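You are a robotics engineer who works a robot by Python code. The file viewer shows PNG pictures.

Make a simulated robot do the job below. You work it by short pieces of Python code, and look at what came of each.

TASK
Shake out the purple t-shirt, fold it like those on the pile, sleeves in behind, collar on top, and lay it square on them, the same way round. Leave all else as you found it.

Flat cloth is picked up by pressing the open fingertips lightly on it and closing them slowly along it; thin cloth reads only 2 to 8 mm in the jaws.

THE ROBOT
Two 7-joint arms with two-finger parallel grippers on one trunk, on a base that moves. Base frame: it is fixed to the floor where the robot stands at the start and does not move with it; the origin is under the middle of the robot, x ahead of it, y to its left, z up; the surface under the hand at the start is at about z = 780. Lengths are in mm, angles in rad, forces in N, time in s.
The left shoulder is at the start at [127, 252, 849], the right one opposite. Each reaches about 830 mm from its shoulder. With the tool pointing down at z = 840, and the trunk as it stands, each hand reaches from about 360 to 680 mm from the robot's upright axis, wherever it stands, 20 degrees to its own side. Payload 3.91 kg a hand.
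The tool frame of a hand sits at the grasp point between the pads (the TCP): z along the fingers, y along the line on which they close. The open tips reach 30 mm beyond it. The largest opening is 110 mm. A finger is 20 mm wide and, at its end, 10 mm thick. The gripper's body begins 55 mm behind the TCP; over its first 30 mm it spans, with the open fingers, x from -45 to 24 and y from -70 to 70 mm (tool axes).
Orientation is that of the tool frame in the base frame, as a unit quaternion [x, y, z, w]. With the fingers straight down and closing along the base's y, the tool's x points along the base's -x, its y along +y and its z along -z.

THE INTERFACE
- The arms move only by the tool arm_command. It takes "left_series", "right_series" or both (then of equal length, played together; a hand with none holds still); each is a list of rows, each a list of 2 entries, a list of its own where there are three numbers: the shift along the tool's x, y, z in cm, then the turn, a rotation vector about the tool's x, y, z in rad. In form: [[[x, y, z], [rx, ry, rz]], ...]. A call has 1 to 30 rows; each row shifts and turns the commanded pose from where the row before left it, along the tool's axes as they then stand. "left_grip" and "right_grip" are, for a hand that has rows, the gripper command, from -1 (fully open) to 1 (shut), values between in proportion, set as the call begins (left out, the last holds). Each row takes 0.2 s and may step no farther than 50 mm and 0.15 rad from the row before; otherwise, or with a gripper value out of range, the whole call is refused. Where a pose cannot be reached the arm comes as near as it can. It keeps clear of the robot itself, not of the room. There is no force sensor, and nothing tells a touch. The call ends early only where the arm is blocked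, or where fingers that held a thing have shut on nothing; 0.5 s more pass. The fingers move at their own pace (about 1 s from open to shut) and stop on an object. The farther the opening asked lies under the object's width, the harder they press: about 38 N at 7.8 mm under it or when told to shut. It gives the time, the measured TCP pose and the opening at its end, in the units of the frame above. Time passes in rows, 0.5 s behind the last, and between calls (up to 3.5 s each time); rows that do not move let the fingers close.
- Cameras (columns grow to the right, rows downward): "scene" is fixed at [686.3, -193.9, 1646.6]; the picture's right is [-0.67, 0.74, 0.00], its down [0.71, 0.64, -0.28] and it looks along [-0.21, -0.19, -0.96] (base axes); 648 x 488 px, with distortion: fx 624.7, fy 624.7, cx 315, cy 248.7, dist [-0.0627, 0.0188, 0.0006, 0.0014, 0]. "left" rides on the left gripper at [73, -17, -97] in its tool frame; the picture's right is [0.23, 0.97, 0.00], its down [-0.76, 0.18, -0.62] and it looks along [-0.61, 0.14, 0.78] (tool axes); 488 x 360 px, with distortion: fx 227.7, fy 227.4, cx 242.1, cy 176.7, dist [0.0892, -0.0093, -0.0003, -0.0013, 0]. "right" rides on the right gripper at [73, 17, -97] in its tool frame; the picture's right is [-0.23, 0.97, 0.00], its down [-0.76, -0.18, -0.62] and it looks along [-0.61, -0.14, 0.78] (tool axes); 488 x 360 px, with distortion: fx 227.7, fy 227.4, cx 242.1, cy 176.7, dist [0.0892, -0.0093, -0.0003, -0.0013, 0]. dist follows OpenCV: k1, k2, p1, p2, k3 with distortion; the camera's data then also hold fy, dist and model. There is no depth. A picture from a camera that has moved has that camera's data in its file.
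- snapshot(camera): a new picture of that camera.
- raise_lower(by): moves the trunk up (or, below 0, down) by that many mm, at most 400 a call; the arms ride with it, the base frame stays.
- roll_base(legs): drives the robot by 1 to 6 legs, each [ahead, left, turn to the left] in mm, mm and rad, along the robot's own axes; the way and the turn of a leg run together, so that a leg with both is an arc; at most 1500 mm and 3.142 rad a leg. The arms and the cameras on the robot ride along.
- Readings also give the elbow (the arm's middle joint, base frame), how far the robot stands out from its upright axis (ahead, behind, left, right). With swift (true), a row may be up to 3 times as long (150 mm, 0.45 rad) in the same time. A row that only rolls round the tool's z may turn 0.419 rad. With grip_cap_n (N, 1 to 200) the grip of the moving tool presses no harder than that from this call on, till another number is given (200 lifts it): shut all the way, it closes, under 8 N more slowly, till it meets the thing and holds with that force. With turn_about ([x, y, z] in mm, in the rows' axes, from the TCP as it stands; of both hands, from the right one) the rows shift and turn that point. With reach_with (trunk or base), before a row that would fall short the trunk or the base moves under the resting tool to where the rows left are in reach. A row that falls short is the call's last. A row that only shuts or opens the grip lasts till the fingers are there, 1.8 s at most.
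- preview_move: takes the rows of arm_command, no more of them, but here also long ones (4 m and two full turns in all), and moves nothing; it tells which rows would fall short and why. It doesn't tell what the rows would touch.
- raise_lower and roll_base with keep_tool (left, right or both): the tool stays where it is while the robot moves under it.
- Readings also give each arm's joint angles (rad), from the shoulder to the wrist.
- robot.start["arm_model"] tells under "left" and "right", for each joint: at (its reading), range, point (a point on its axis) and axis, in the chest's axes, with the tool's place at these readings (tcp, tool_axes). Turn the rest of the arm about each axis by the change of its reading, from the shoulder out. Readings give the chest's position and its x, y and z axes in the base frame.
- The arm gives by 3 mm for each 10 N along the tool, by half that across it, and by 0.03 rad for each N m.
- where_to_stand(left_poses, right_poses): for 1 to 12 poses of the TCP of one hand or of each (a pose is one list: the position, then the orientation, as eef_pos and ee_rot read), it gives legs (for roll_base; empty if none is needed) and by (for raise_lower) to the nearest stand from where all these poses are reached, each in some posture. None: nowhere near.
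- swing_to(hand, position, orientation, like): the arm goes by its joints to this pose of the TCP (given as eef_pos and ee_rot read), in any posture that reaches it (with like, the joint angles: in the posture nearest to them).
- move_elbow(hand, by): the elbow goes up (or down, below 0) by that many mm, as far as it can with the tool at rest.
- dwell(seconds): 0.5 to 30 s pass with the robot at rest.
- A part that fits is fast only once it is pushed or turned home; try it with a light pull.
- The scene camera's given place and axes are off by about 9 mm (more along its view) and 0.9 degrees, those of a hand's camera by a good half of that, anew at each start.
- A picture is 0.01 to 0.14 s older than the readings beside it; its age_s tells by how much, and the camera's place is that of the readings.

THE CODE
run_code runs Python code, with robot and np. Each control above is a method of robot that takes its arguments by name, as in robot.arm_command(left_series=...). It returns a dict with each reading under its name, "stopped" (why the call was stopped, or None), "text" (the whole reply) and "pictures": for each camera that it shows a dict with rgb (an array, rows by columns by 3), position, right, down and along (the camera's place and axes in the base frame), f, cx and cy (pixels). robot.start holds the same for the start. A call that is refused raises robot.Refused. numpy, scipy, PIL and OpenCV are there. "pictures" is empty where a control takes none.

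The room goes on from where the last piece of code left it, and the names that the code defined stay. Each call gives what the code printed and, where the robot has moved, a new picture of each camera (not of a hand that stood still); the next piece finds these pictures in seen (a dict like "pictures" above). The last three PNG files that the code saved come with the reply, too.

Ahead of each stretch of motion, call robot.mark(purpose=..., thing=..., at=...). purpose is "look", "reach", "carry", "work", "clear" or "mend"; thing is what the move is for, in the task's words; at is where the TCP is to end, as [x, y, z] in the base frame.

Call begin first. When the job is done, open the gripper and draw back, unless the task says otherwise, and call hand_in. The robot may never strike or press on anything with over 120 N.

Request:
begin()

```text
The code runs in /workdir/runs/start0.
t: 0.0
left_eef_pos: [431.0, 1.5, 989.3]
left_ee_rot: [0.0, 1.0, -0.002, 0.004]
left_width: 110.0
left_joint angles: [2.894, 0.148, -1.201, 1.482, 2.131, -2.005, 1.567]
left_elbow: [404.1, 274.0, 1034.0]
right_eef_pos: [349.4, -354.5, 1060.1]
right_ee_rot: [-0.003, 1.0, 0.0, 0.002]
right_width: 110.0
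right_joint angles: [1.016, 2.475, 0.38, 1.693, 2.618, -1.932, 0.396]
right_elbow: [87.0, -449.0, 1116.0]
trunk travel left (down, up): [-118.0, 397.0]
robot x, y, heading: [-0.3, 2.7, -0.0]
stands out: [500.0, 320.0, 350.0, 530.0]
chest position: [112.3, 0.1, 863.3]
chest axes: [[0.7204, 0.0, -0.6936], [0.0, 1.0, 0.0], [0.6936, 0.0, 0.7204]]
at 0 s; pictures: scene, right, left
```

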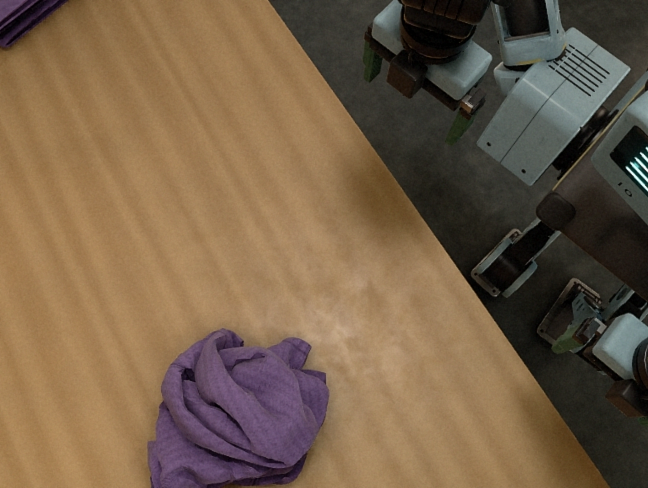

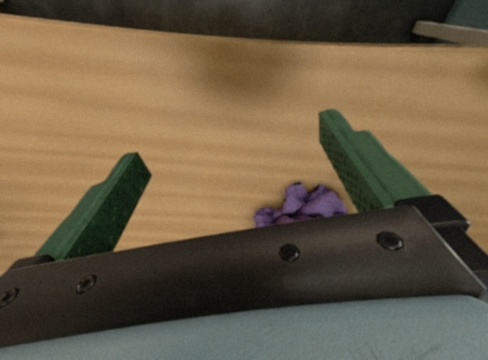

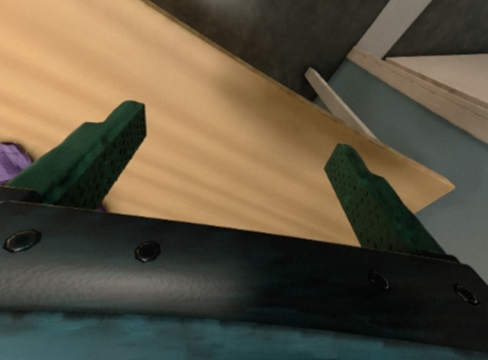

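```python
import numpy as np, cv2, json
from PIL import Image
from scipy.spatial.transform import Rotation as Rot
S=robot.start
print(S.keys())
for k,v in S['pictures'].items():
    print(k,{a:(b if a!='rgb' else b.shape) for a,b in v.items()})
print(S['arm_model'])
print(S['text'])
```

```text
dict_keys(['stopped', 'text', 't', 'left_eef_pos', 'left_ee_rot', 'left_width', 'left_joint angles', 'left_elbow', 'right_eef_pos', 'right_ee_rot', 'right_width', 'right_joint angles', 'right_elbow', 'trunk travel left (down, up)', 'robot x, y, heading', 'stands out', 'chest position', 'chest axes', 'pictures', 'arm_model'])
scene {'position': array([ 686.3, -193.9, 1646.6]), 'right': array([-0.6716,  0.7409,  0.    ]), 'down': array([ 0.7103,  0.6439, -0.2845]), 'along': array([-0.2108, -0.1911, -0.9587]), 'f': 624.7, 'cx': 315.0, 'cy': 248.7, 'fy': 624.7, 'dist': array([-0.0627,  0.0188,  0.0006,  0.0014,  0.    ]), 'model': 'radial', 'age_s': 0.017, 'rgb': (488, 648, 3)}
right {'position': array([ 275.1, -337.2, 1156.8]), 'right': array([0.2244, 0.9745, 0.001 ]), 'down': array([ 0.7606, -0.1757,  0.6249]), 'along': array([ 0.6091, -0.1395, -0.7807]), 'f': 227.7, 'cx': 242.1, 'cy': 176.7, 'fy': 227.4, 'dist': array([ 0.0892, -0.0093, -0.0003, -0.0013,  0.    ]), 'model': 'radial', 'age_s': 0.035, 'rgb': (360, 488, 3)}
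left {'position': array([ 357.4,  -14.6, 1086.8]), 'right': array([-0.2259,  0.9742, -0.003 ]), 'down': array([0.7582, 0.1778, 0.6272]), 'along': array([ 0.6115,  0.1394, -0.7789]), 'f': 227.7, 'cx': 242.1, 'cy': 176.7, 'fy': 227.4, 'dist': array([ 0.0892, -0.0093, -0.0003, -0.0013,  0.    ]), 'model': 'radial', 'age_s': 0.046, 'rgb': (360, 488, 3)}
{'left': {'at': [2.89306, 0.14853, -1.20114, 1.48248, 2.13017, -2.00591, 1.56696], 'range': [[-1.15192, 2.96706], [-0.40143, 2.56563], [-2.56563, 2.56563], [0.03491, 2.51327], [-2.86234, 2.86234], [-2.00713, 2.00713], [-3.00197, 3.00197]], 'point': [[20.0, 182.0, 0.0], [20.0, 252.0, 0.0], [44.3, 266.8, 95.7], [91.5, 273.6, 325.7], [70.7, 191.4, 383.9], [9.4, 2.2, 447.8], [47.8, 2.1, 408.5]], 'axis': [[0.0, -1.0, 0.0], [-0.9693, 0.0, 0.246], [-0.2433, -0.1479, -0.9586], [0.9169, -0.3573, -0.1776], [0.2936, 0.9056, -0.3062], [-0.7157, -0.0042, -0.6984], [-0.6984, 0.0029, 0.7157]], 'slides': [False, False, False, False, False, False, False], 'tcp': [142.1, 1.7, 311.9], 'tool_axes': [[-0.7157, -0.0003, -0.6984], [0.0018, 1.0, -0.0023], [0.6984, -0.0029, -0.7157]]}, 'right': {'at': [1.01631, 2.47418, 0.38101, 1.69314, 2.61887, -1.9326, 0.39654], 'range': [[-1.15192, 2.96706], [-0.40143, 2.56563], [-2.56563, 2.56563], [0.03491, 2.51327], [-2.86234, 2.86234], [-2.00713, 2.00713], [-3.00197, 3.00197]], 'point': [[20.0, -182.0, 0.0], [20.0, -252.0, 0.0], [-46.7, -313.8, 41.3], [-193.4, -449.2, 164.9], [-175.6, -430.7, 264.4], [-97.9, -354.3, 442.7], [-59.6, -354.4, 403.2]], 'axis': [[0.0, -1.0, 0.0], [-0.5265, 0.0, -0.8502], [-0.6677, -0.619, 0.4135], [-0.6843, 0.729, -0.0137], [0.3723, 0.3655, 0.8531], [0.2799, -0.9206, 0.2722], [0.6959, -0.0008, -0.7182]], 'slides': [False, False, False, False, False, False, False], 'tcp': [34.4, -354.5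, 306.2], 'tool_axes': [[-0.7182, -0.0045, -0.6958], [-0.0027, 1.0, -0.0037], [0.6959, -0.0008, -0.7182]]}}
t: 0.0
left_eef_pos: [431.0, 1.5, 989.3]
left_ee_rot: [0.0, 1.0, -0.002, 0.004]
left_width: 110.0
left_joint angles: [2.894, 0.148, -1.201, 1.482, 2.131, -2.005, 1.567]
left_elbow: [404.1, 274.0, 1034.0]
right_eef_pos: [349.4, -354.5, 1060.1]
right_ee_rot: [-0.003, 1.0, 0.0, 0.002]
right_width: 110.0
right_joint angles: [1.016, 2.475, 0.38, 1.693, 2.618, -1.932, 0.396]
right_elbow: [87.0, -449.0, 1116.0]
trunk travel left (down, up): [-118.0, 397.0]
robot x, y, heading: [-0.3, 2.7, -0.0]
stands out: [500.0, 320.0, 350.0, 530.0]
chest position: [112.3, 0.1, 863.3]
chest axes: [[0.7204, 0.0, -0.6936], [0.0, 1.0, 0.0], [0.6936, 0.0, 0.7204]]
at 0 s; pictures: none, as the robot has not moved
```

```python
def Kof(p): return np.array([[p['f'],0,p['cx']],[0,p.get('fy',p['f']),p['cy']],[0,0,1.]])
def Rof(p): return np.array([p['right'],p['down'],p['along']])
def proj(p,P):
    P=np.asarray(P,float); sh=P.shape[:-1]
    Q=(P.reshape(-1,3)-p['position'])@Rof(p).T
    z=Q[:,2]; x=Q[:,0]/np.maximum(z,1e-6); y=Q[:,1]/np.maximum(z,1e-6)
    k1,k2,p1,p2,k3=p['dist']; r2=x*x+y*y
    f=1+k1*r2+k2*r2**2+k3*r2**3
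    xd=x*f+2*p1*x*y+p2*(r2+2*x*x); yd=y*f+p1*(r2+2*y*y)+2*p2*x*y
    u=p['f']*xd+p['cx']; v=p['fy']*yd+p['cy']
    bad=(z<=1)|(r2>3.5); u[bad]=-1e4; v[bad]=-1e4
    return np.stack([u,v],-1).reshape(sh+(2,))
def ray(p,uv):
    uv=np.asarray(uv,float).reshape(-1,1,2)
    n=cv2.undistortPointsIter(uv,Kof(p),np.array(p['dist']),None,None,(3,50,1e-9)).reshape(-1,2)
    d=np.c_[n,np.ones(len(n))]@Rof(p)
    return d/np.linalg.norm(d,axis=1,keepdims=True)
def hit(p,uv,z=780):
    d=ray(p,uv); t=(z-p['position'][2])/d[:,2]
    return (p['position']+d*t[:,None]).squeeze()
def top(p,z=780,xr=(200,1200),yr=(-1000,600),s=0.6,grid=100):
    # picture: up=+x, left=+y
    H=int((xr[1]-xr[0])*s); W=int((yr[1]-yr[0])*s)
    X=xr[1]-(np.arange(H)+.5)/s; Y=yr[1]-(np.arange(W)+.5)/s
    XX,YY=np.meshgrid(X,Y,indexing='ij')
    uv=proj(p,np.stack([XX,YY,np.full_like(XX,z)],-1)).astype(np.float32)
    im=cv2.remap(p['rgb'],uv[...,0],uv[...,1],cv2.INTER_CUBIC)
    if grid:
        im=im.copy(); ov=im.copy()
        for x in range(int(np.ceil(xr[0]/grid))*grid,int(xr[1])+1,grid):
            r=int((xr[1]-x)*s); cv2.line(ov,(0,r),(W,r),(255,255,255),1)
        for y in range(int(np.ceil(yr[0]/grid))*grid,int(yr[1])+1,grid):
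            c=int((yr[1]-y)*s); cv2.line(ov,(c,0),(c,H),(255,255,255),1)
        im=cv2.addWeighted(ov,.25,im,.75,0)
        for x in range(int(np.ceil(xr[0]/grid))*grid,int(xr[1])+1,grid):
            r=int((xr[1]-x)*s); cv2.putText(im,str(x),(2,r-2),0,.38,(255,255,0),1)
        for y in range(int(np.ceil(yr[0]/grid))*grid,int(yr[1])+1,grid):
            c=int((yr[1]-y)*s); cv2.putText(im,str(y),(c+2,H-4),0,.38,(0,255,255),1)
    return im
def save(n,im,sc=1):
    im=np.asarray(im)
    if sc!=1: im=cv2.resize(im,None,fx=sc,fy=sc,interpolation=cv2.INTER_CUBIC)
    Image.fromarray(im).save(n)
P0=S['pictures']
save('a.png',top(P0['scene'],xr=(0,1300),yr=(-1200,600)))
save('b.png',np.vstack([top(P0['left'],xr=(200,1200),yr=(-1200,1000),s=.45),top(P0['right'],xr=(200,1200),yr=(-1200,1000),s=.45)]))
save('c.png',P0['scene']['rgb'],2)
```

```text
at 0 s; pictures: a.png, b.png, c.png
```

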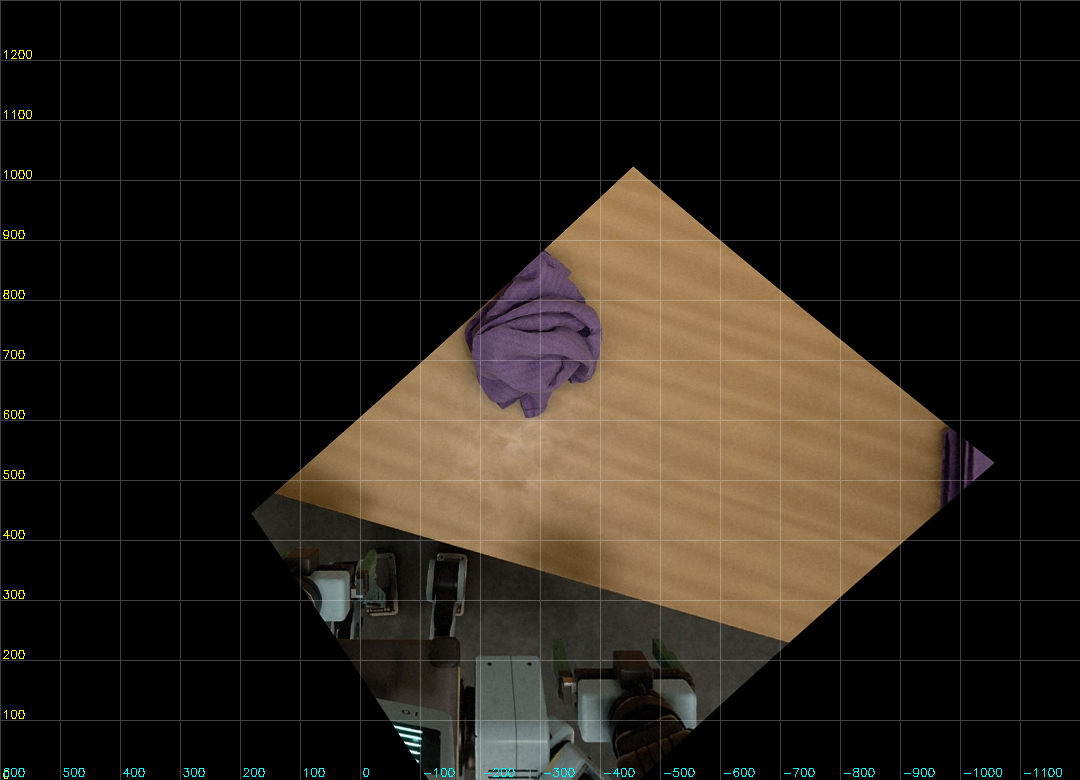

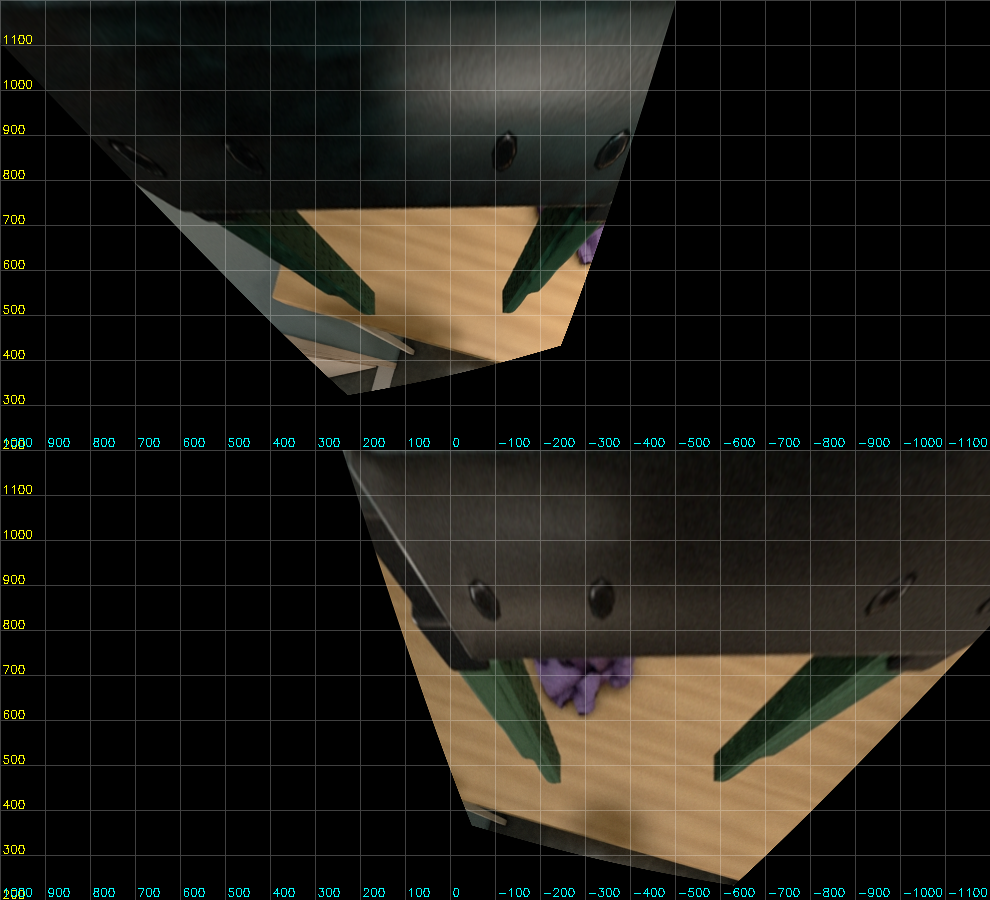

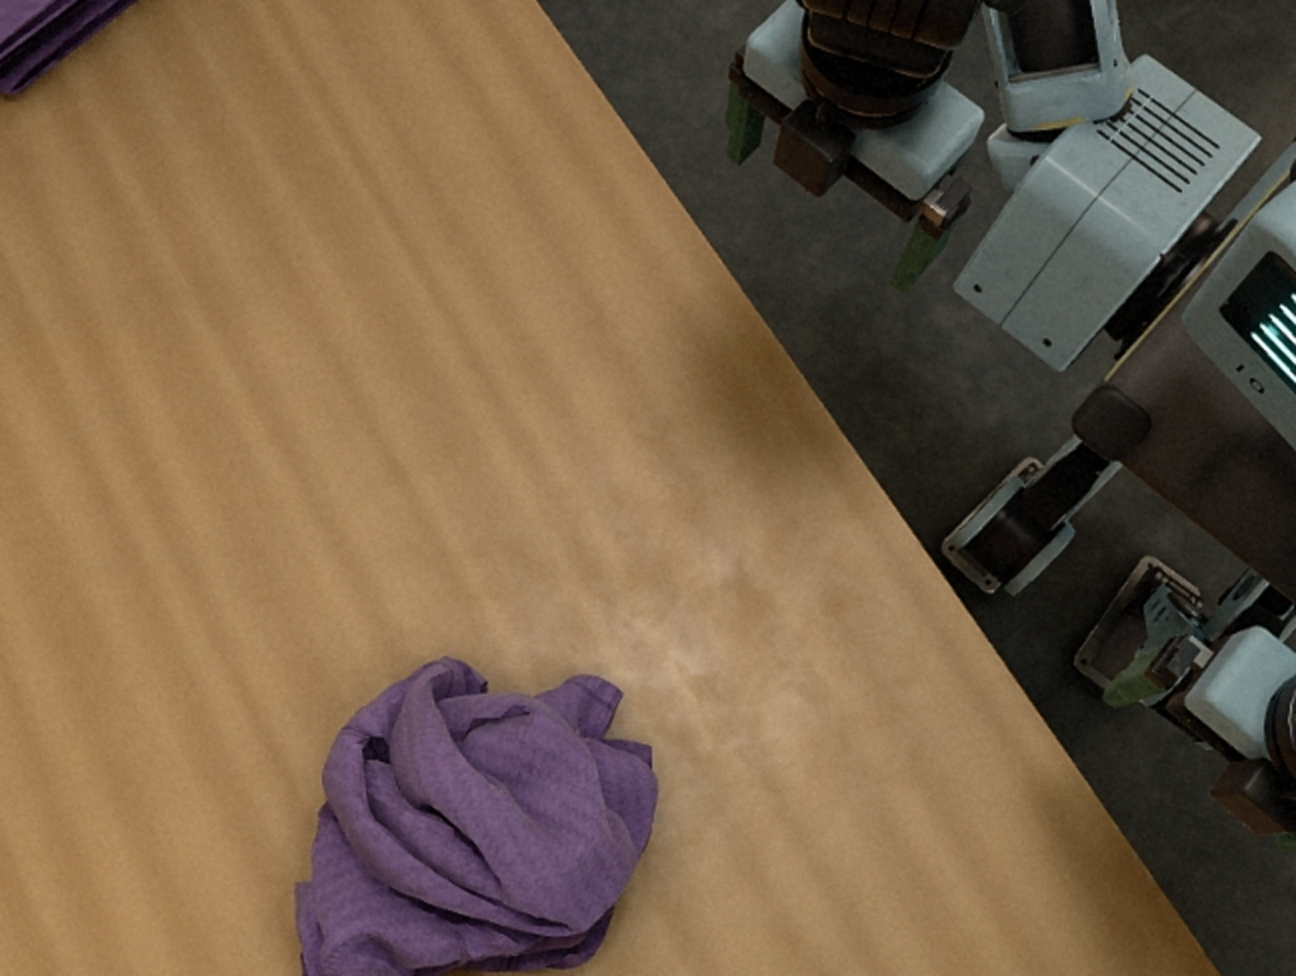

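```python
def gam(im,g=0.6): return (255*(im/255.)**g).astype(np.uint8)
save('a.png',gam(P0['left']['rgb']),2.5)
save('b.png',gam(P0['scene']['rgb'][310:488,130:350]),5)
save('c.png',gam(P0['scene']['rgb'][0:70,0:100]),8)
sc=P0['scene']
e=hit(sc,[[270,0],[440,238],[607,487]]);print(e)
d=e[2]-e[0];print(np.degrees(np.arctan2(d[0],d[1])))
print(hit(sc,[[505,262],[475,272],[500,295]],z=100))
print(hit(P0['left'],[[455,187],[415,213]]))
```

```text
[[ 226.77937575 -711.68027255  780.        ]
 [ 361.37988839 -242.65830861  780.        ]
 [ 480.11214832  139.90614925  780.        ]]
16.56686467500708
[[  43.76760403 -115.38537015  100.        ]
 [ 117.05208776 -156.71548283  100.        ]
 [ 121.71312413  -72.06510299  100.        ]]
[[538.24577658 394.39672546 780.        ]
 [609.56259468 377.44946184 780.        ]]
at 0 s; pictures: a.png, b.png, c.png
```

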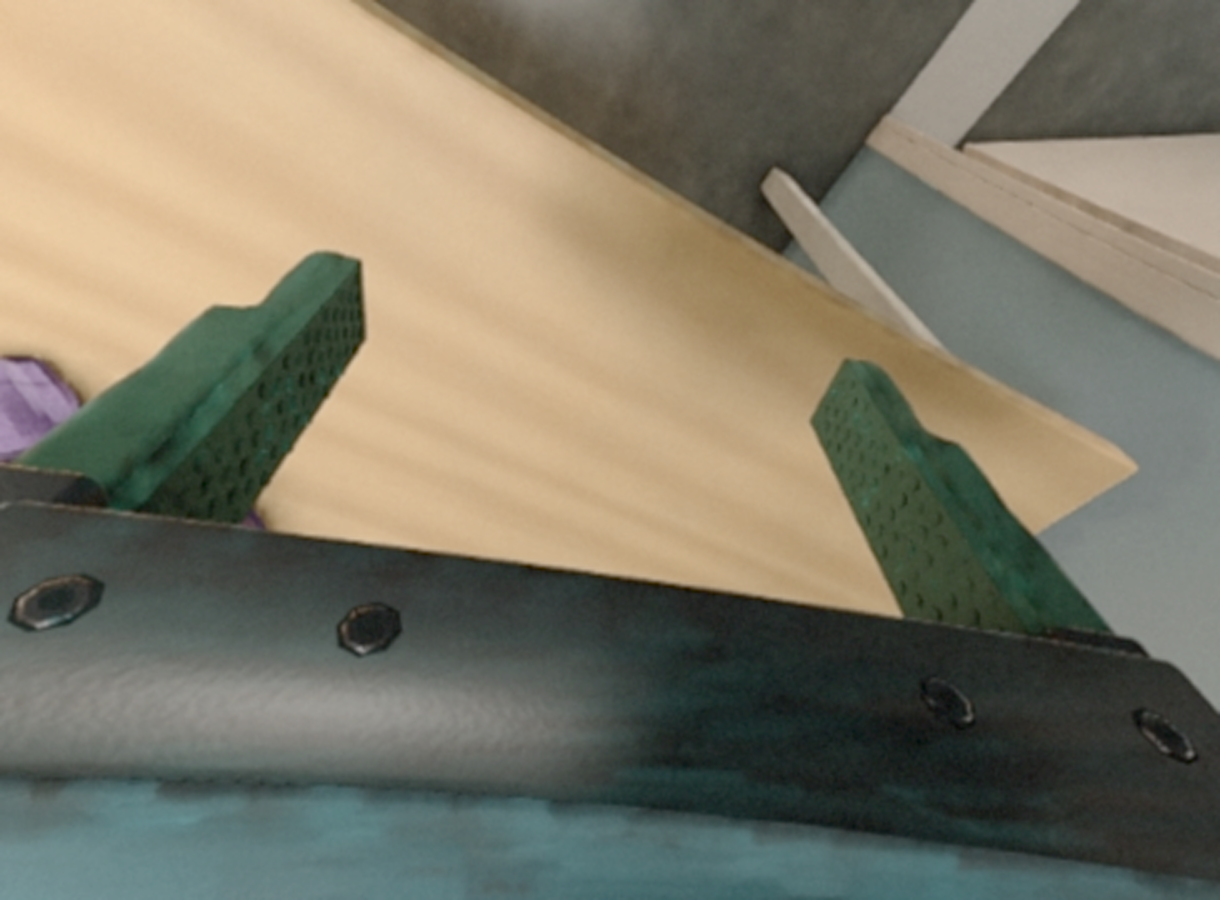

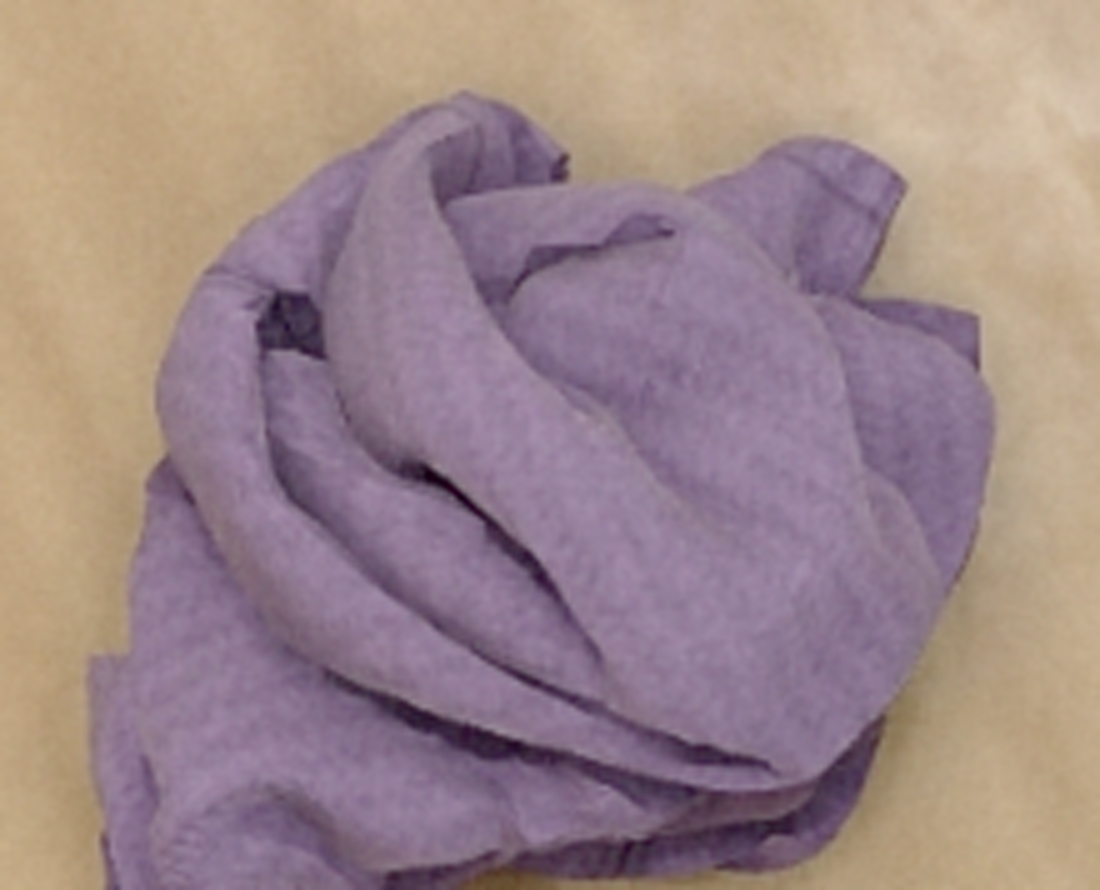

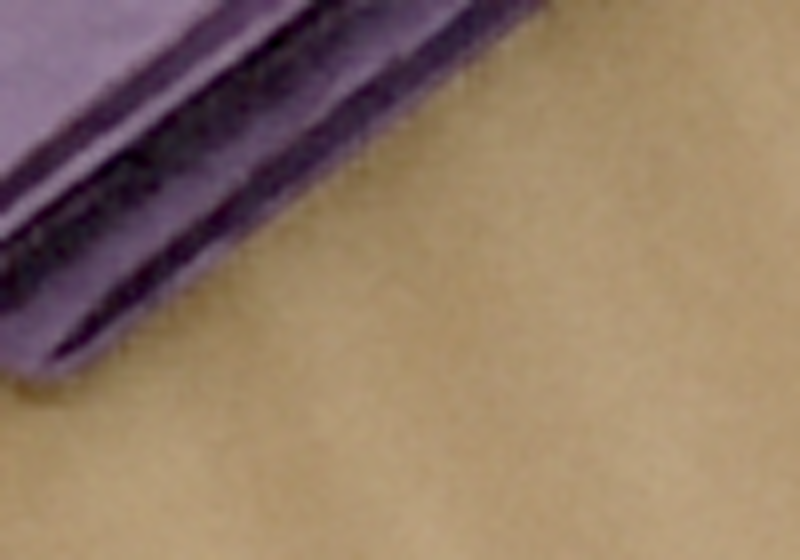

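```python
TH=np.radians(-16.5)
Rt=Rot.from_euler('z',TH).as_matrix()   # table frame -> base frame
def B(p): return np.asarray(p,float)@Rt.T
def T(p): return np.asarray(p,float)@Rt
last=S
def rep(r):
    global last
    last=r
    print('t',r['t'],'stopped:',r['stopped'])
    for h in ('left','right'):
        print(h,'T',np.round(T(r[h+'_eef_pos']),1),'w',r[h+'_width'],'q',r[h+'_joint angles'],'elbowT',np.round(T(r[h+'_elbow'])))
    print('base',r['robot x, y, heading'],'T',np.round(T(list(r['robot x, y, heading'][:2])+[0])),'out',r['stands out'],'chest',r['chest position'],r['chest axes'][0],'travel',r['trunk travel left (down, up)'])
robot.mark(purpose='reach',thing='purple t-shirt',at=[431,1.5,1289])
r=robot.raise_lower(by=300); rep(r); print(r['text'])
```

```text
t 4.2 stopped: None
left T [ 413.1  124.9 1287.6] w 110.0 q [2.546, 0.112, -1.297, 1.265, 2.03, -2.011, 1.335] elbowT [ 253.  347. 1334.]
right T [ 437.2 -240.1 1358.8] w 110.0 q [0.424, 2.449, 0.546, 1.545, 2.515, -1.922, 0.414] elbowT [ 213. -409. 1421.]
base [-0.2, 2.7, -0.0] T [-1.  3.  0.] out [480.0, 280.0, 340.0, 530.0] chest [41.3, 0.2, 1163.9] [0.9065, 0.0, -0.4223] travel [-418.0, 97.0]
t: 4.2
left_eef_pos: [431.6, 2.4, 1287.6]
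left_ee_rot: [0.0, 1.0, -0.001, 0.001]
left_width: 110.0
left_joint angles: [2.546, 0.112, -1.297, 1.265, 2.03, -2.011, 1.335]
left_elbow: [341.2, 261.0, 1334.0]
right_eef_pos: [351.0, -354.4, 1358.8]
right_ee_rot: [-0.003, 1.0, -0.001, -0.002]
right_width: 110.0
right_joint angles: [0.424, 2.449, 0.546, 1.545, 2.515, -1.922, 0.414]
right_elbow: [87.9, -452.8, 1421.0]
trunk travel left (down, up): [-418.0, 97.0]
robot x, y, heading: [-0.2, 2.7, -0.0]
stands out: [480.0, 280.0, 340.0, 530.0]
chest position: [41.3, 0.2, 1163.9]
chest axes: [[0.9065, 0.0, -0.4223], [0.0, 1.0, -0.0001], [0.4223, 0.0001, 0.9065]]
at 4 s; pictures: scene, right, left
```

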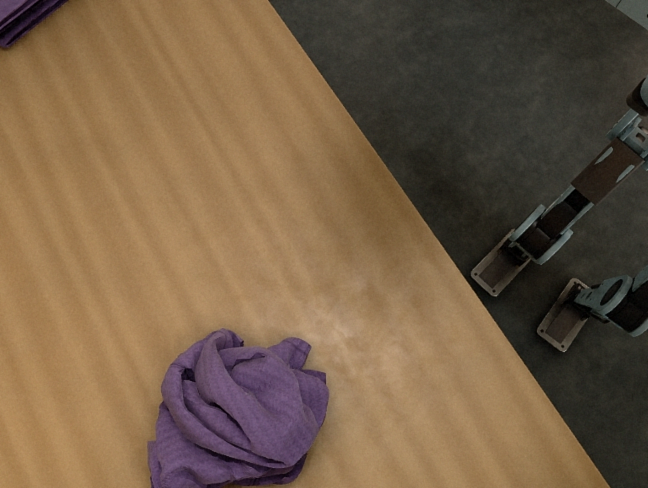

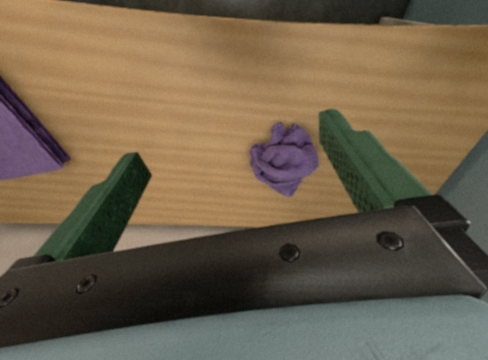

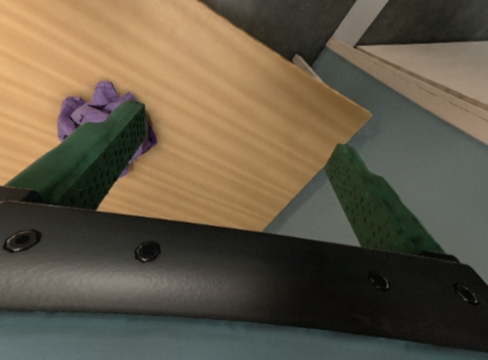

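```python
def topT(p,z=780,ur=(300,1400),vr=(-1300,600),s=0.6,grid=100,g=None):
    q=dict(p); 
    for k in ('position','right','down','along'): q[k]=T(p[k])
    if g: q['rgb']=gam(p['rgb'],g)
    return top(q,z,ur,vr,s,grid)
def hitT(p,uv,z=780): return T(hit(p,uv,z))
def projT(p,P): return proj(p,B(P))
P1=dict(seen)
save('a.png',topT(seen['right'],ur=(300,1600)))
save('b.png',topT(seen['scene']))
```

```text
at 4 s; pictures: a.png, b.png
```

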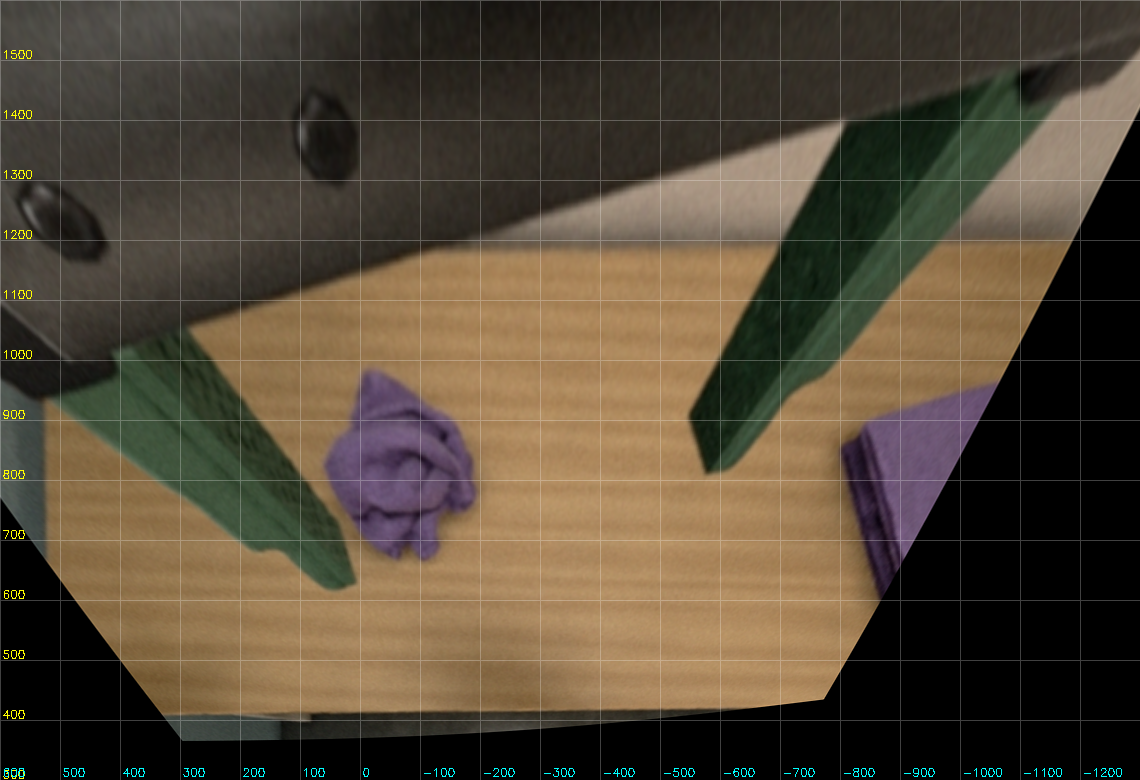

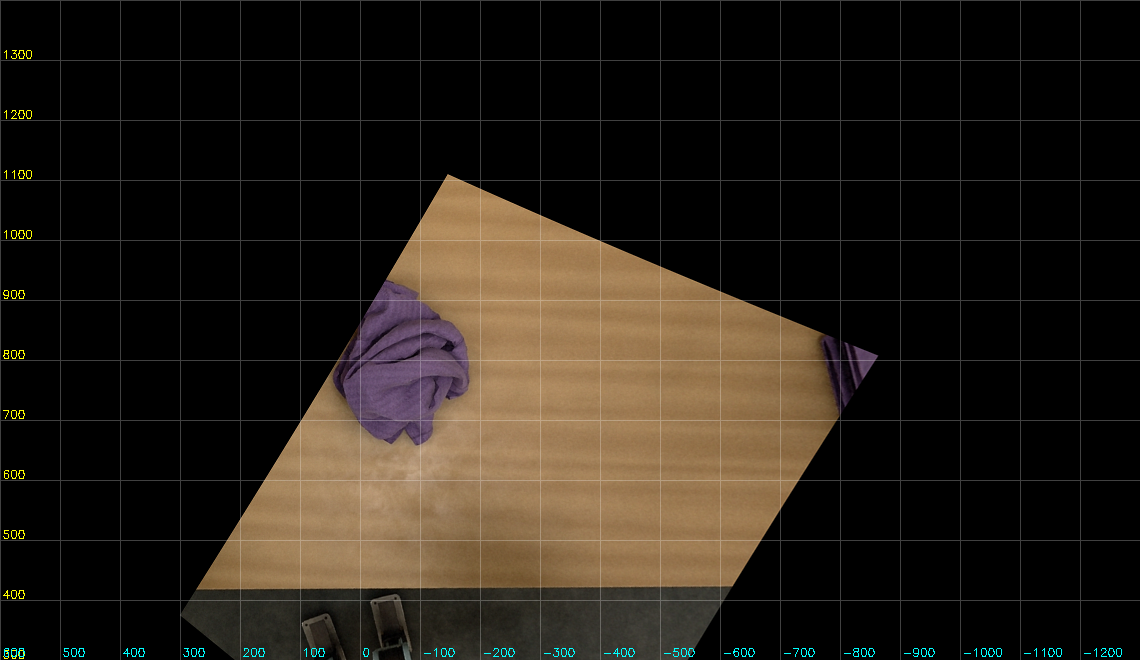

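```python
def leg_to(U,V,head=TH):
    x,y,h=last['robot x, y, heading']
    d=B([U,V,0])[:2]-np.array([x,y]); th=head-h
    a=h+th/2; c,s=np.cos(a),np.sin(a); k=np.sinc(th/2/np.pi)
    return [float((c*d[0]+s*d[1])/k),float((-s*d[0]+c*d[1])/k),float(th)]
lg=leg_to(160,-270); print(lg)
robot.mark(purpose='reach',thing='purple t-shirt',at=B([591,-268,1288]).tolist())
r=robot.roll_base(legs=[lg]); rep(r)
P2=r['pictures']
save('a.png',topT(P2['right'],ur=(300,1300),vr=(-1500,-300),s=.9))
```

```text
[120.60288624401724, -293.82230629544637, -0.2879793265790644]
t 7.7 stopped: None
left T [ 592.  -261.8 1289.2] w 110.0 q [2.55, 0.11, -1.295, 1.262, 2.03, -2.012, 1.333] elbowT [ 500.   -4. 1335.]
right T [ 513.5 -618.8 1360.1] w 110.0 q [0.428, 2.449, 0.546, 1.545, 2.515, -1.925, 0.414] elbowT [ 251. -718. 1421.]
base [79.3, -297.6, -0.28] T [ 161. -263.    0.] out [480.0, 280.0, 340.0, 540.0] chest [118.1, -313.0, 1163.9] [0.8712, -0.2506, -0.4222] travel [-417.0, 97.0]
Traceback (most recent call last):
  File "code6", line 11, in <module>
    save('a.png',topT(P2['right'],ur=(300,1300),vr=(-1500,-300),s=.9))
                      ~~^^^^^^^^^
KeyError: 'right'
at 8 s; pictures: scene, right, left
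```

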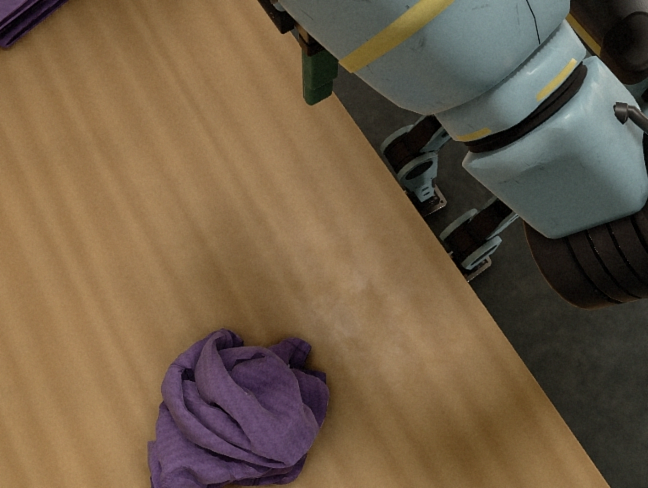

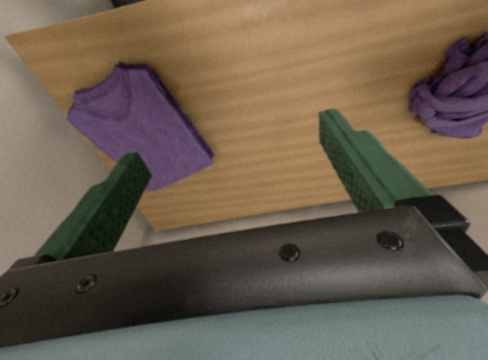

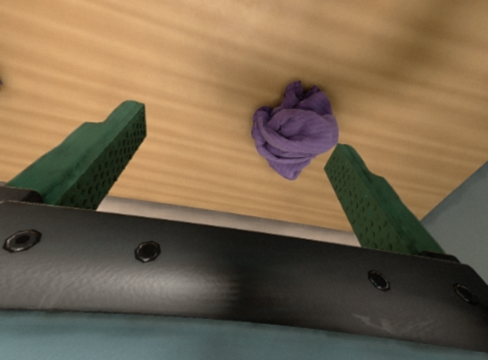

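```python
P2=dict(seen)
def avg(cam,n=6):
    ps=[robot.snapshot(camera=cam)['pictures'][cam] for _ in range(n)]
    p=dict(ps[-1]); p['rgb']=np.mean([q['rgb'].astype(float) for q in ps],0).round().astype(np.uint8); return p
P2['right']=avg('right'); P2['left']=avg('left')
save('a.png',topT(P2['right'],z=820,ur=(350,1050),vr=(-1300,-600),s=1.4,g=.7))
save('b.png',gam(P2['right']['rgb'][20:240,0:260],.7),4.5)
save('c.png',topT(P2['left'],z=800,ur=(600,1050),vr=(-300,150),s=2,g=.7))
```

```text
at 8 s; pictures: a.png, b.png, c.png
```

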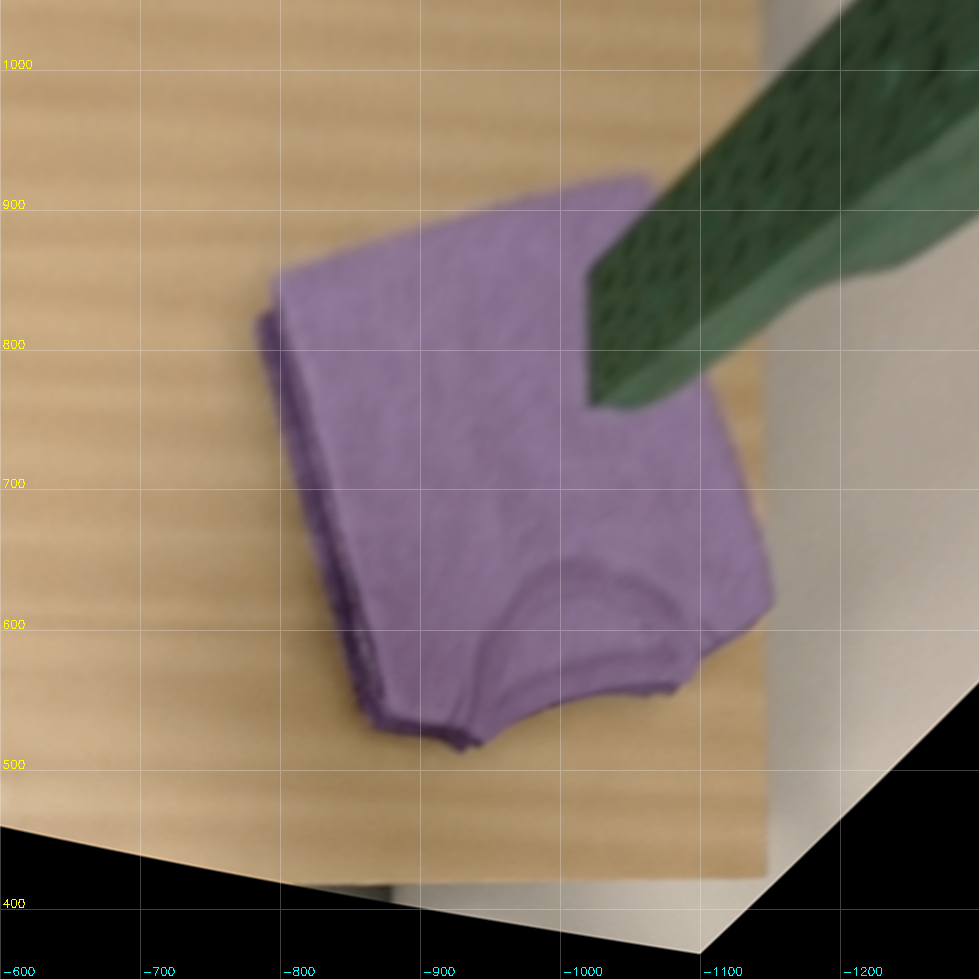

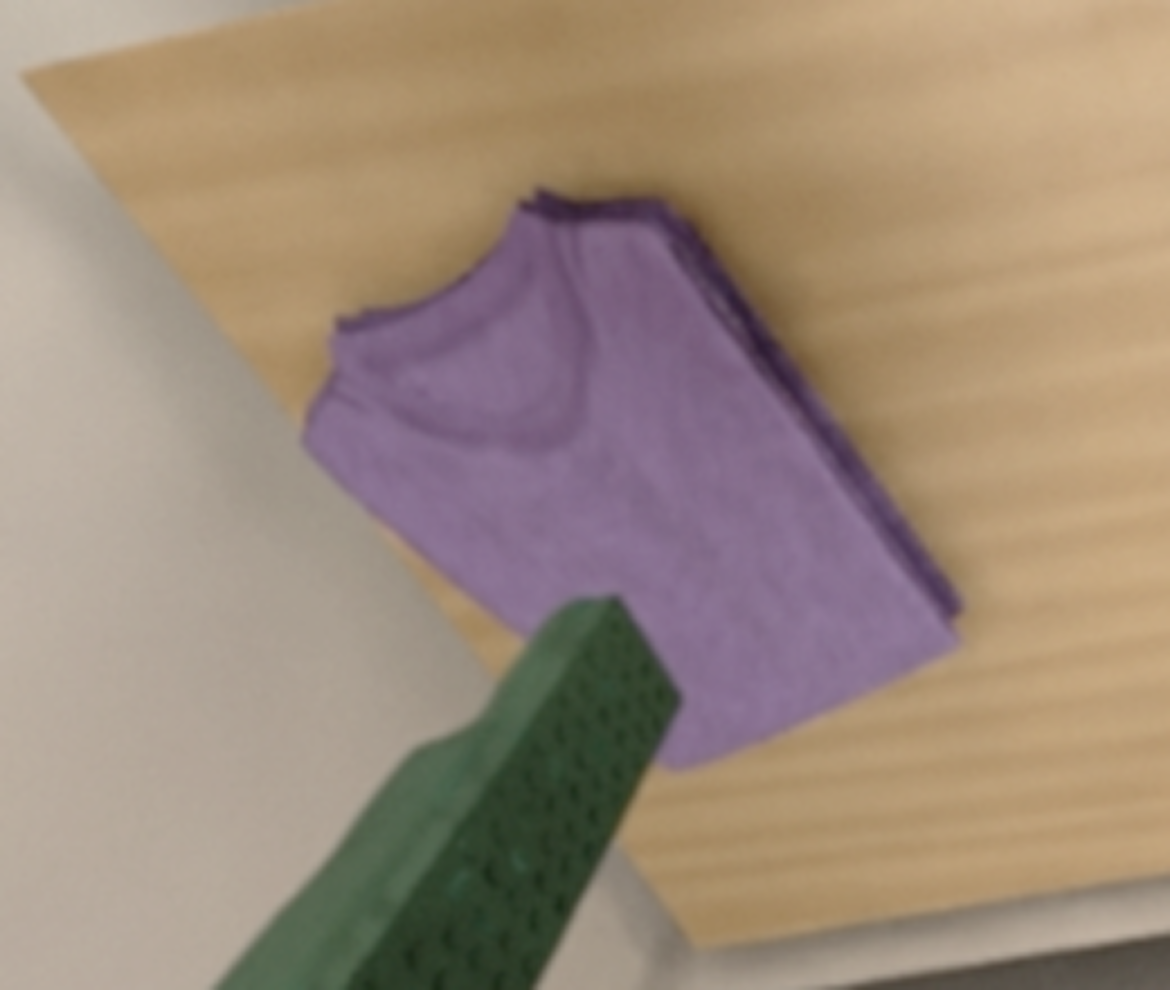

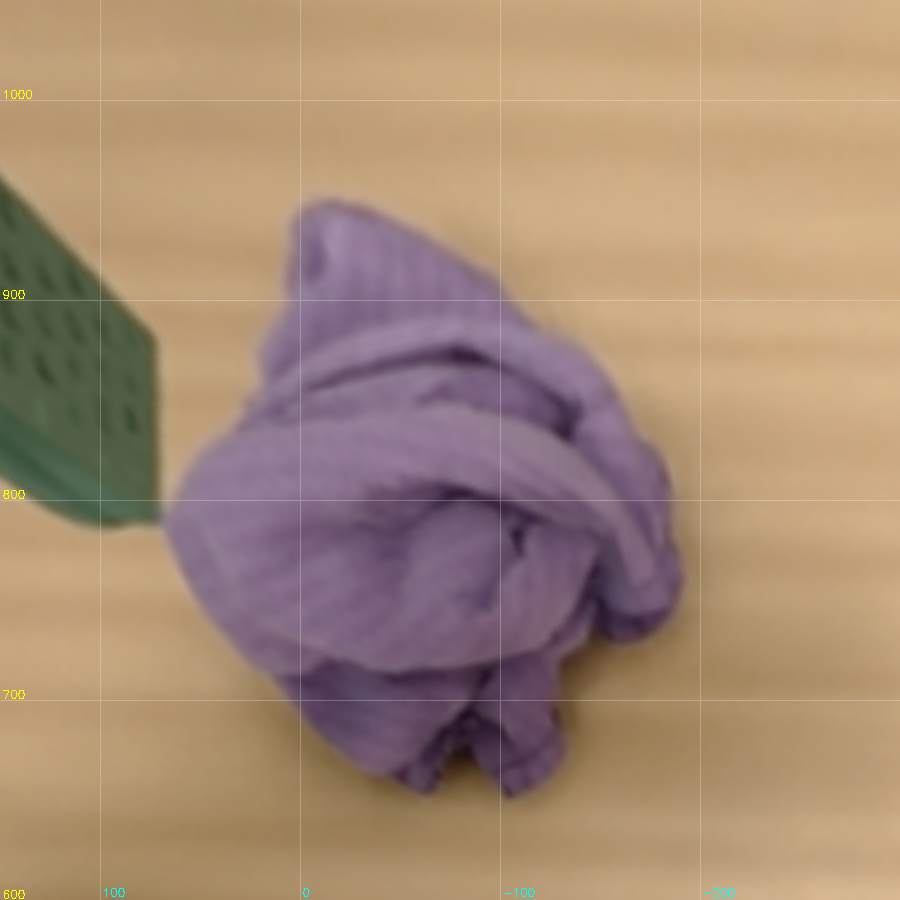

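```python
sc=avg('scene',10); P2['scene']=sc
def enh(im,lo=1,hi=99.5):
    g=im.astype(float).mean(2); m=(im[...,2].astype(int)>im[...,1].astype(int))
    a,b=np.percentile(g[m],[lo,hi]); o=np.clip((g-a)/(b-a),0,1)**.8*255
    return np.repeat(o[...,None],3,2).astype(np.uint8)
save('a.png',enh(sc['rgb'][315:488,135:345]),5.5)
save('b.png',enh(sc['rgb'][325:405,255:345]),11)
print(hitT(sc,[[311,347],[296,340],[326,373],[243,342]],790))
```

```text
[[ 658.61087575  -91.20051823  790.        ]
 [ 671.23308781 -110.09463029  790.        ]
 [ 659.50445015  -50.5833935   790.        ]
 [ 734.89921169 -145.45740545  790.        ]]
at 8 s; pictures: a.png, b.png
```

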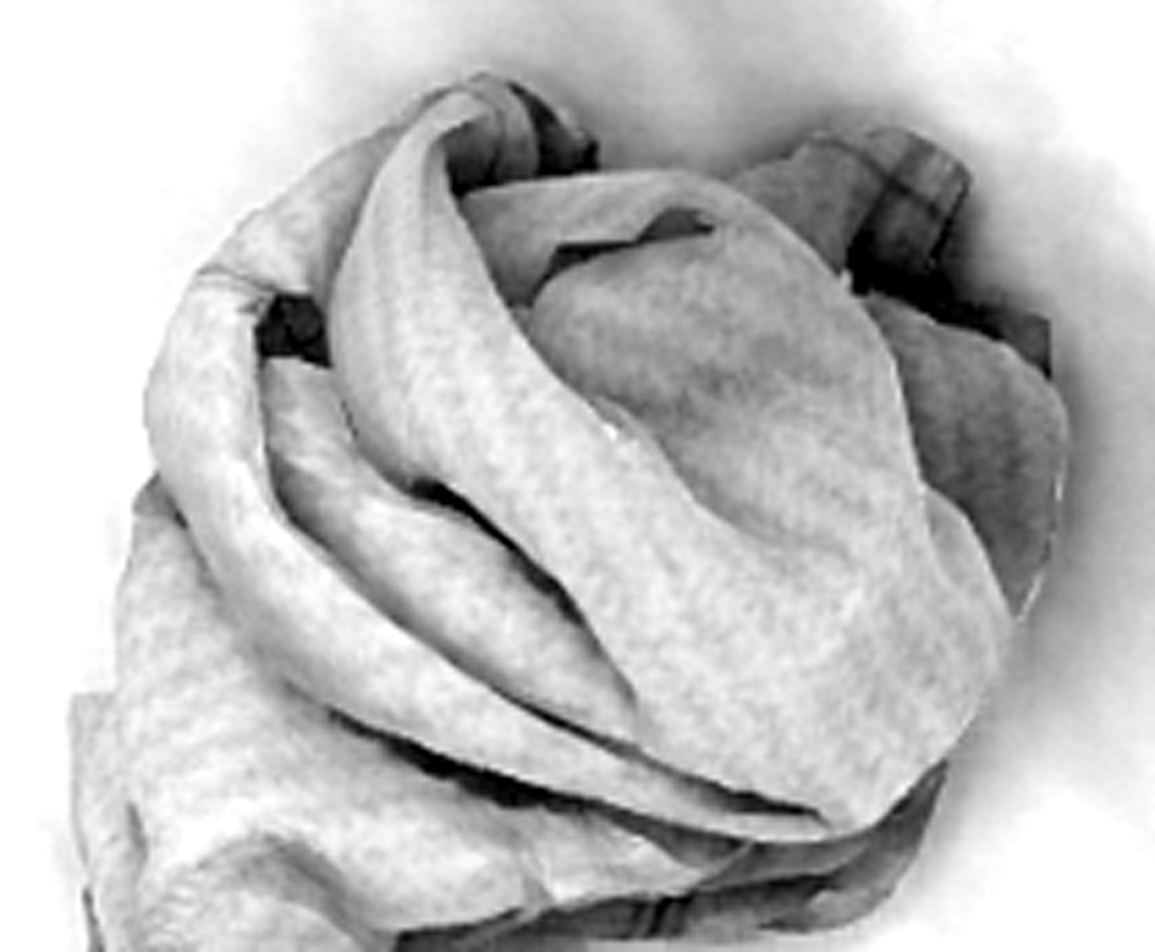

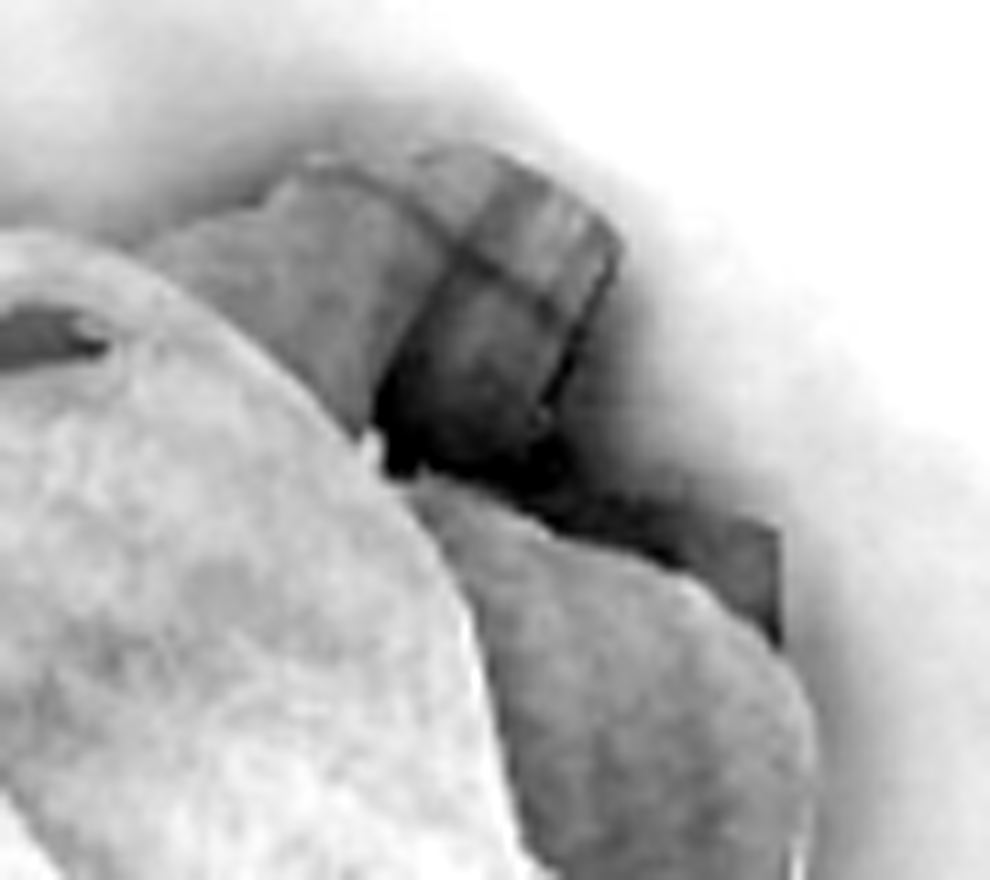

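```python
from scipy.spatial.transform import Slerp
from scipy.interpolate import PchipInterpolator
RT=Rot.from_euler('z',TH)
R0=Rot.from_matrix(np.diag([-1,1,-1.]))
def ori(yaw=0,tilt=0,roll=0):
    # table frame. yaw: direction the tool leans to (deg, 0=+U, +left); tilt from straight down; roll about the tool's z
    return Rot.from_euler('z',yaw,degrees=True)*Rot.from_euler('y',-tilt,degrees=True)*R0*Rot.from_euler('z',roll,degrees=True)
def meas(h,r=None):
    r=r or last
    return T(r[h+'_eef_pos']), RT.inv()*Rot.from_quat(r[h+'_ee_rot'])
cmd={h:meas(h) for h in ('left','right')}
def sync(*hs):
    for h in hs or ('left','right'): cmd[h]=meas(h)
def G(w): return float(np.clip(1-w/55.,-1,1))
def rows_of(start,poses):
    p,R=start; out=[]
    for q,Q in poses:
        out.append([(R.inv().apply(np.asarray(q,float)-p)/10).tolist(),(R.inv()*Q).as_rotvec().tolist()]); p,R=np.asarray(q,float),Q
    return out
def plan(paths,step=45,rstep=.13,ease=True,smooth=True,n=None):
    # paths: {hand:[(pos,rot or None),...]} equal counts; gives poses row by row
    hs=list(paths); W={}
    for h in hs:
        w=[cmd[h]]
        for p,R in paths[h]: w.append((np.asarray(p,float) if p is not None else w[-1][0],R if R is not None else w[-1][1]))
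        W[h]=w
    m=len(W[hs[0]])
    seg=[max(max(np.linalg.norm(W[h][i+1][0]-W[h][i][0])/step,(W[h][i][1].inv()*W[h][i+1][1]).magnitude()/rstep) for h in hs) for i in range(m-1)]
    s=np.r_[0,np.cumsum(np.maximum(seg,1e-3))]
    N=n or max(1,int(np.ceil(s[-1]))+(1 if ease and s[-1]>1 else 0))
    while True:
        wt=np.ones(N)
        if ease and N>=3: wt[0]=wt[-1]=.5
        t=np.minimum(np.cumsum(wt)/wt.sum()*s[-1],s[-1]); out={}; ok=True
        for h in hs:
            Pw=np.array([w[0] for w in W[h]])
            pp=PchipInterpolator(s,Pw)(t) if smooth and m>2 else np.stack([np.interp(t,s,Pw[:,k]) for k in range(3)],1)
            rr=Slerp(s,Rot.concatenate([w[1] for w in W[h]]))(t)
            out[h]=[(pp[i],rr[i]) for i in range(N)]
            for a,b in rows_of(cmd[h],out[h]):
                if np.linalg.norm(a)>4.95 or np.linalg.norm(b)>.148: ok=False
        if ok: return out
        N+=1
def play(ps,grip={},preview=False,**kw):
    hs=list(ps); N=len(ps[hs[0]])
    if preview:
        k=int(np.ceil(N/30)); idx=list(range(N-1,-1,-k))[::-1]
        r=robot.preview_move(**{h+'_series':rows_of(cmd[h],[ps[h][i] for i in idx]) for h in hs}); print(r['text']); return r
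    for i in range(0,N,30):
        a={h+'_series':rows_of(cmd[h],ps[h][i:i+30]) for h in hs}
        if i==0:
            for h,w in grip.items(): a[h+'_grip']=G(w)
        r=robot.arm_command(**a,**kw)
        for h in hs: cmd[h]=ps[h][i:i+30][-1]
        if r['stopped']: break
    rep(r)
    for h in hs:
        p,R=meas(h); print(h,'meas-cmd',np.round(p-cmd[h][0],1),'ang',round((R.inv()*cmd[h][1]).magnitude(),3))
    if r['stopped']: print(r['text'])
    return r
def go(grip={},preview=False,step=45,rstep=.13,smooth=True,n=None,kw={},**paths):
    return play(plan(paths,step,rstep,smooth=smooth,n=n),grip,preview,**kw)
def mark(purpose,at,thing='purple t-shirt'): robot.mark(purpose=purpose,thing=thing,at=[float(x) for x in B(at)])
go(left=[([660,-107,890],ori(0,0))],preview=True)
mark('reach',[660,-107,890])
r=go(left=[([660,-107,890],ori(0,0))],grip={'left':64})
```

```text
every row is in reach
t 10.4 stopped: None
left T [ 659.4 -106.6  889.8] w 63.5 q [1.991, 0.609, -1.772, 1.752, 1.515, -1.363, 1.147] elbowT [ 507.  154. 1144.]
right T [ 513.1 -618.6 1360.6] w 110.0 q [0.429, 2.45, 0.548, 1.539, 2.517, -1.927, 0.412] elbowT [ 251. -718. 1421.]
base [79.3, -297.7, -0.28] T [ 161. -263.    0.] out [550.0, 280.0, 490.0, 530.0] chest [118.2, -313.0, 1163.1] [0.8706, -0.2505, -0.4235] travel [-417.0, 97.0]
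left meas-cmd [-0.6  0.4 -0.2] ang 0.005
at 10 s; pictures: scene, left
```

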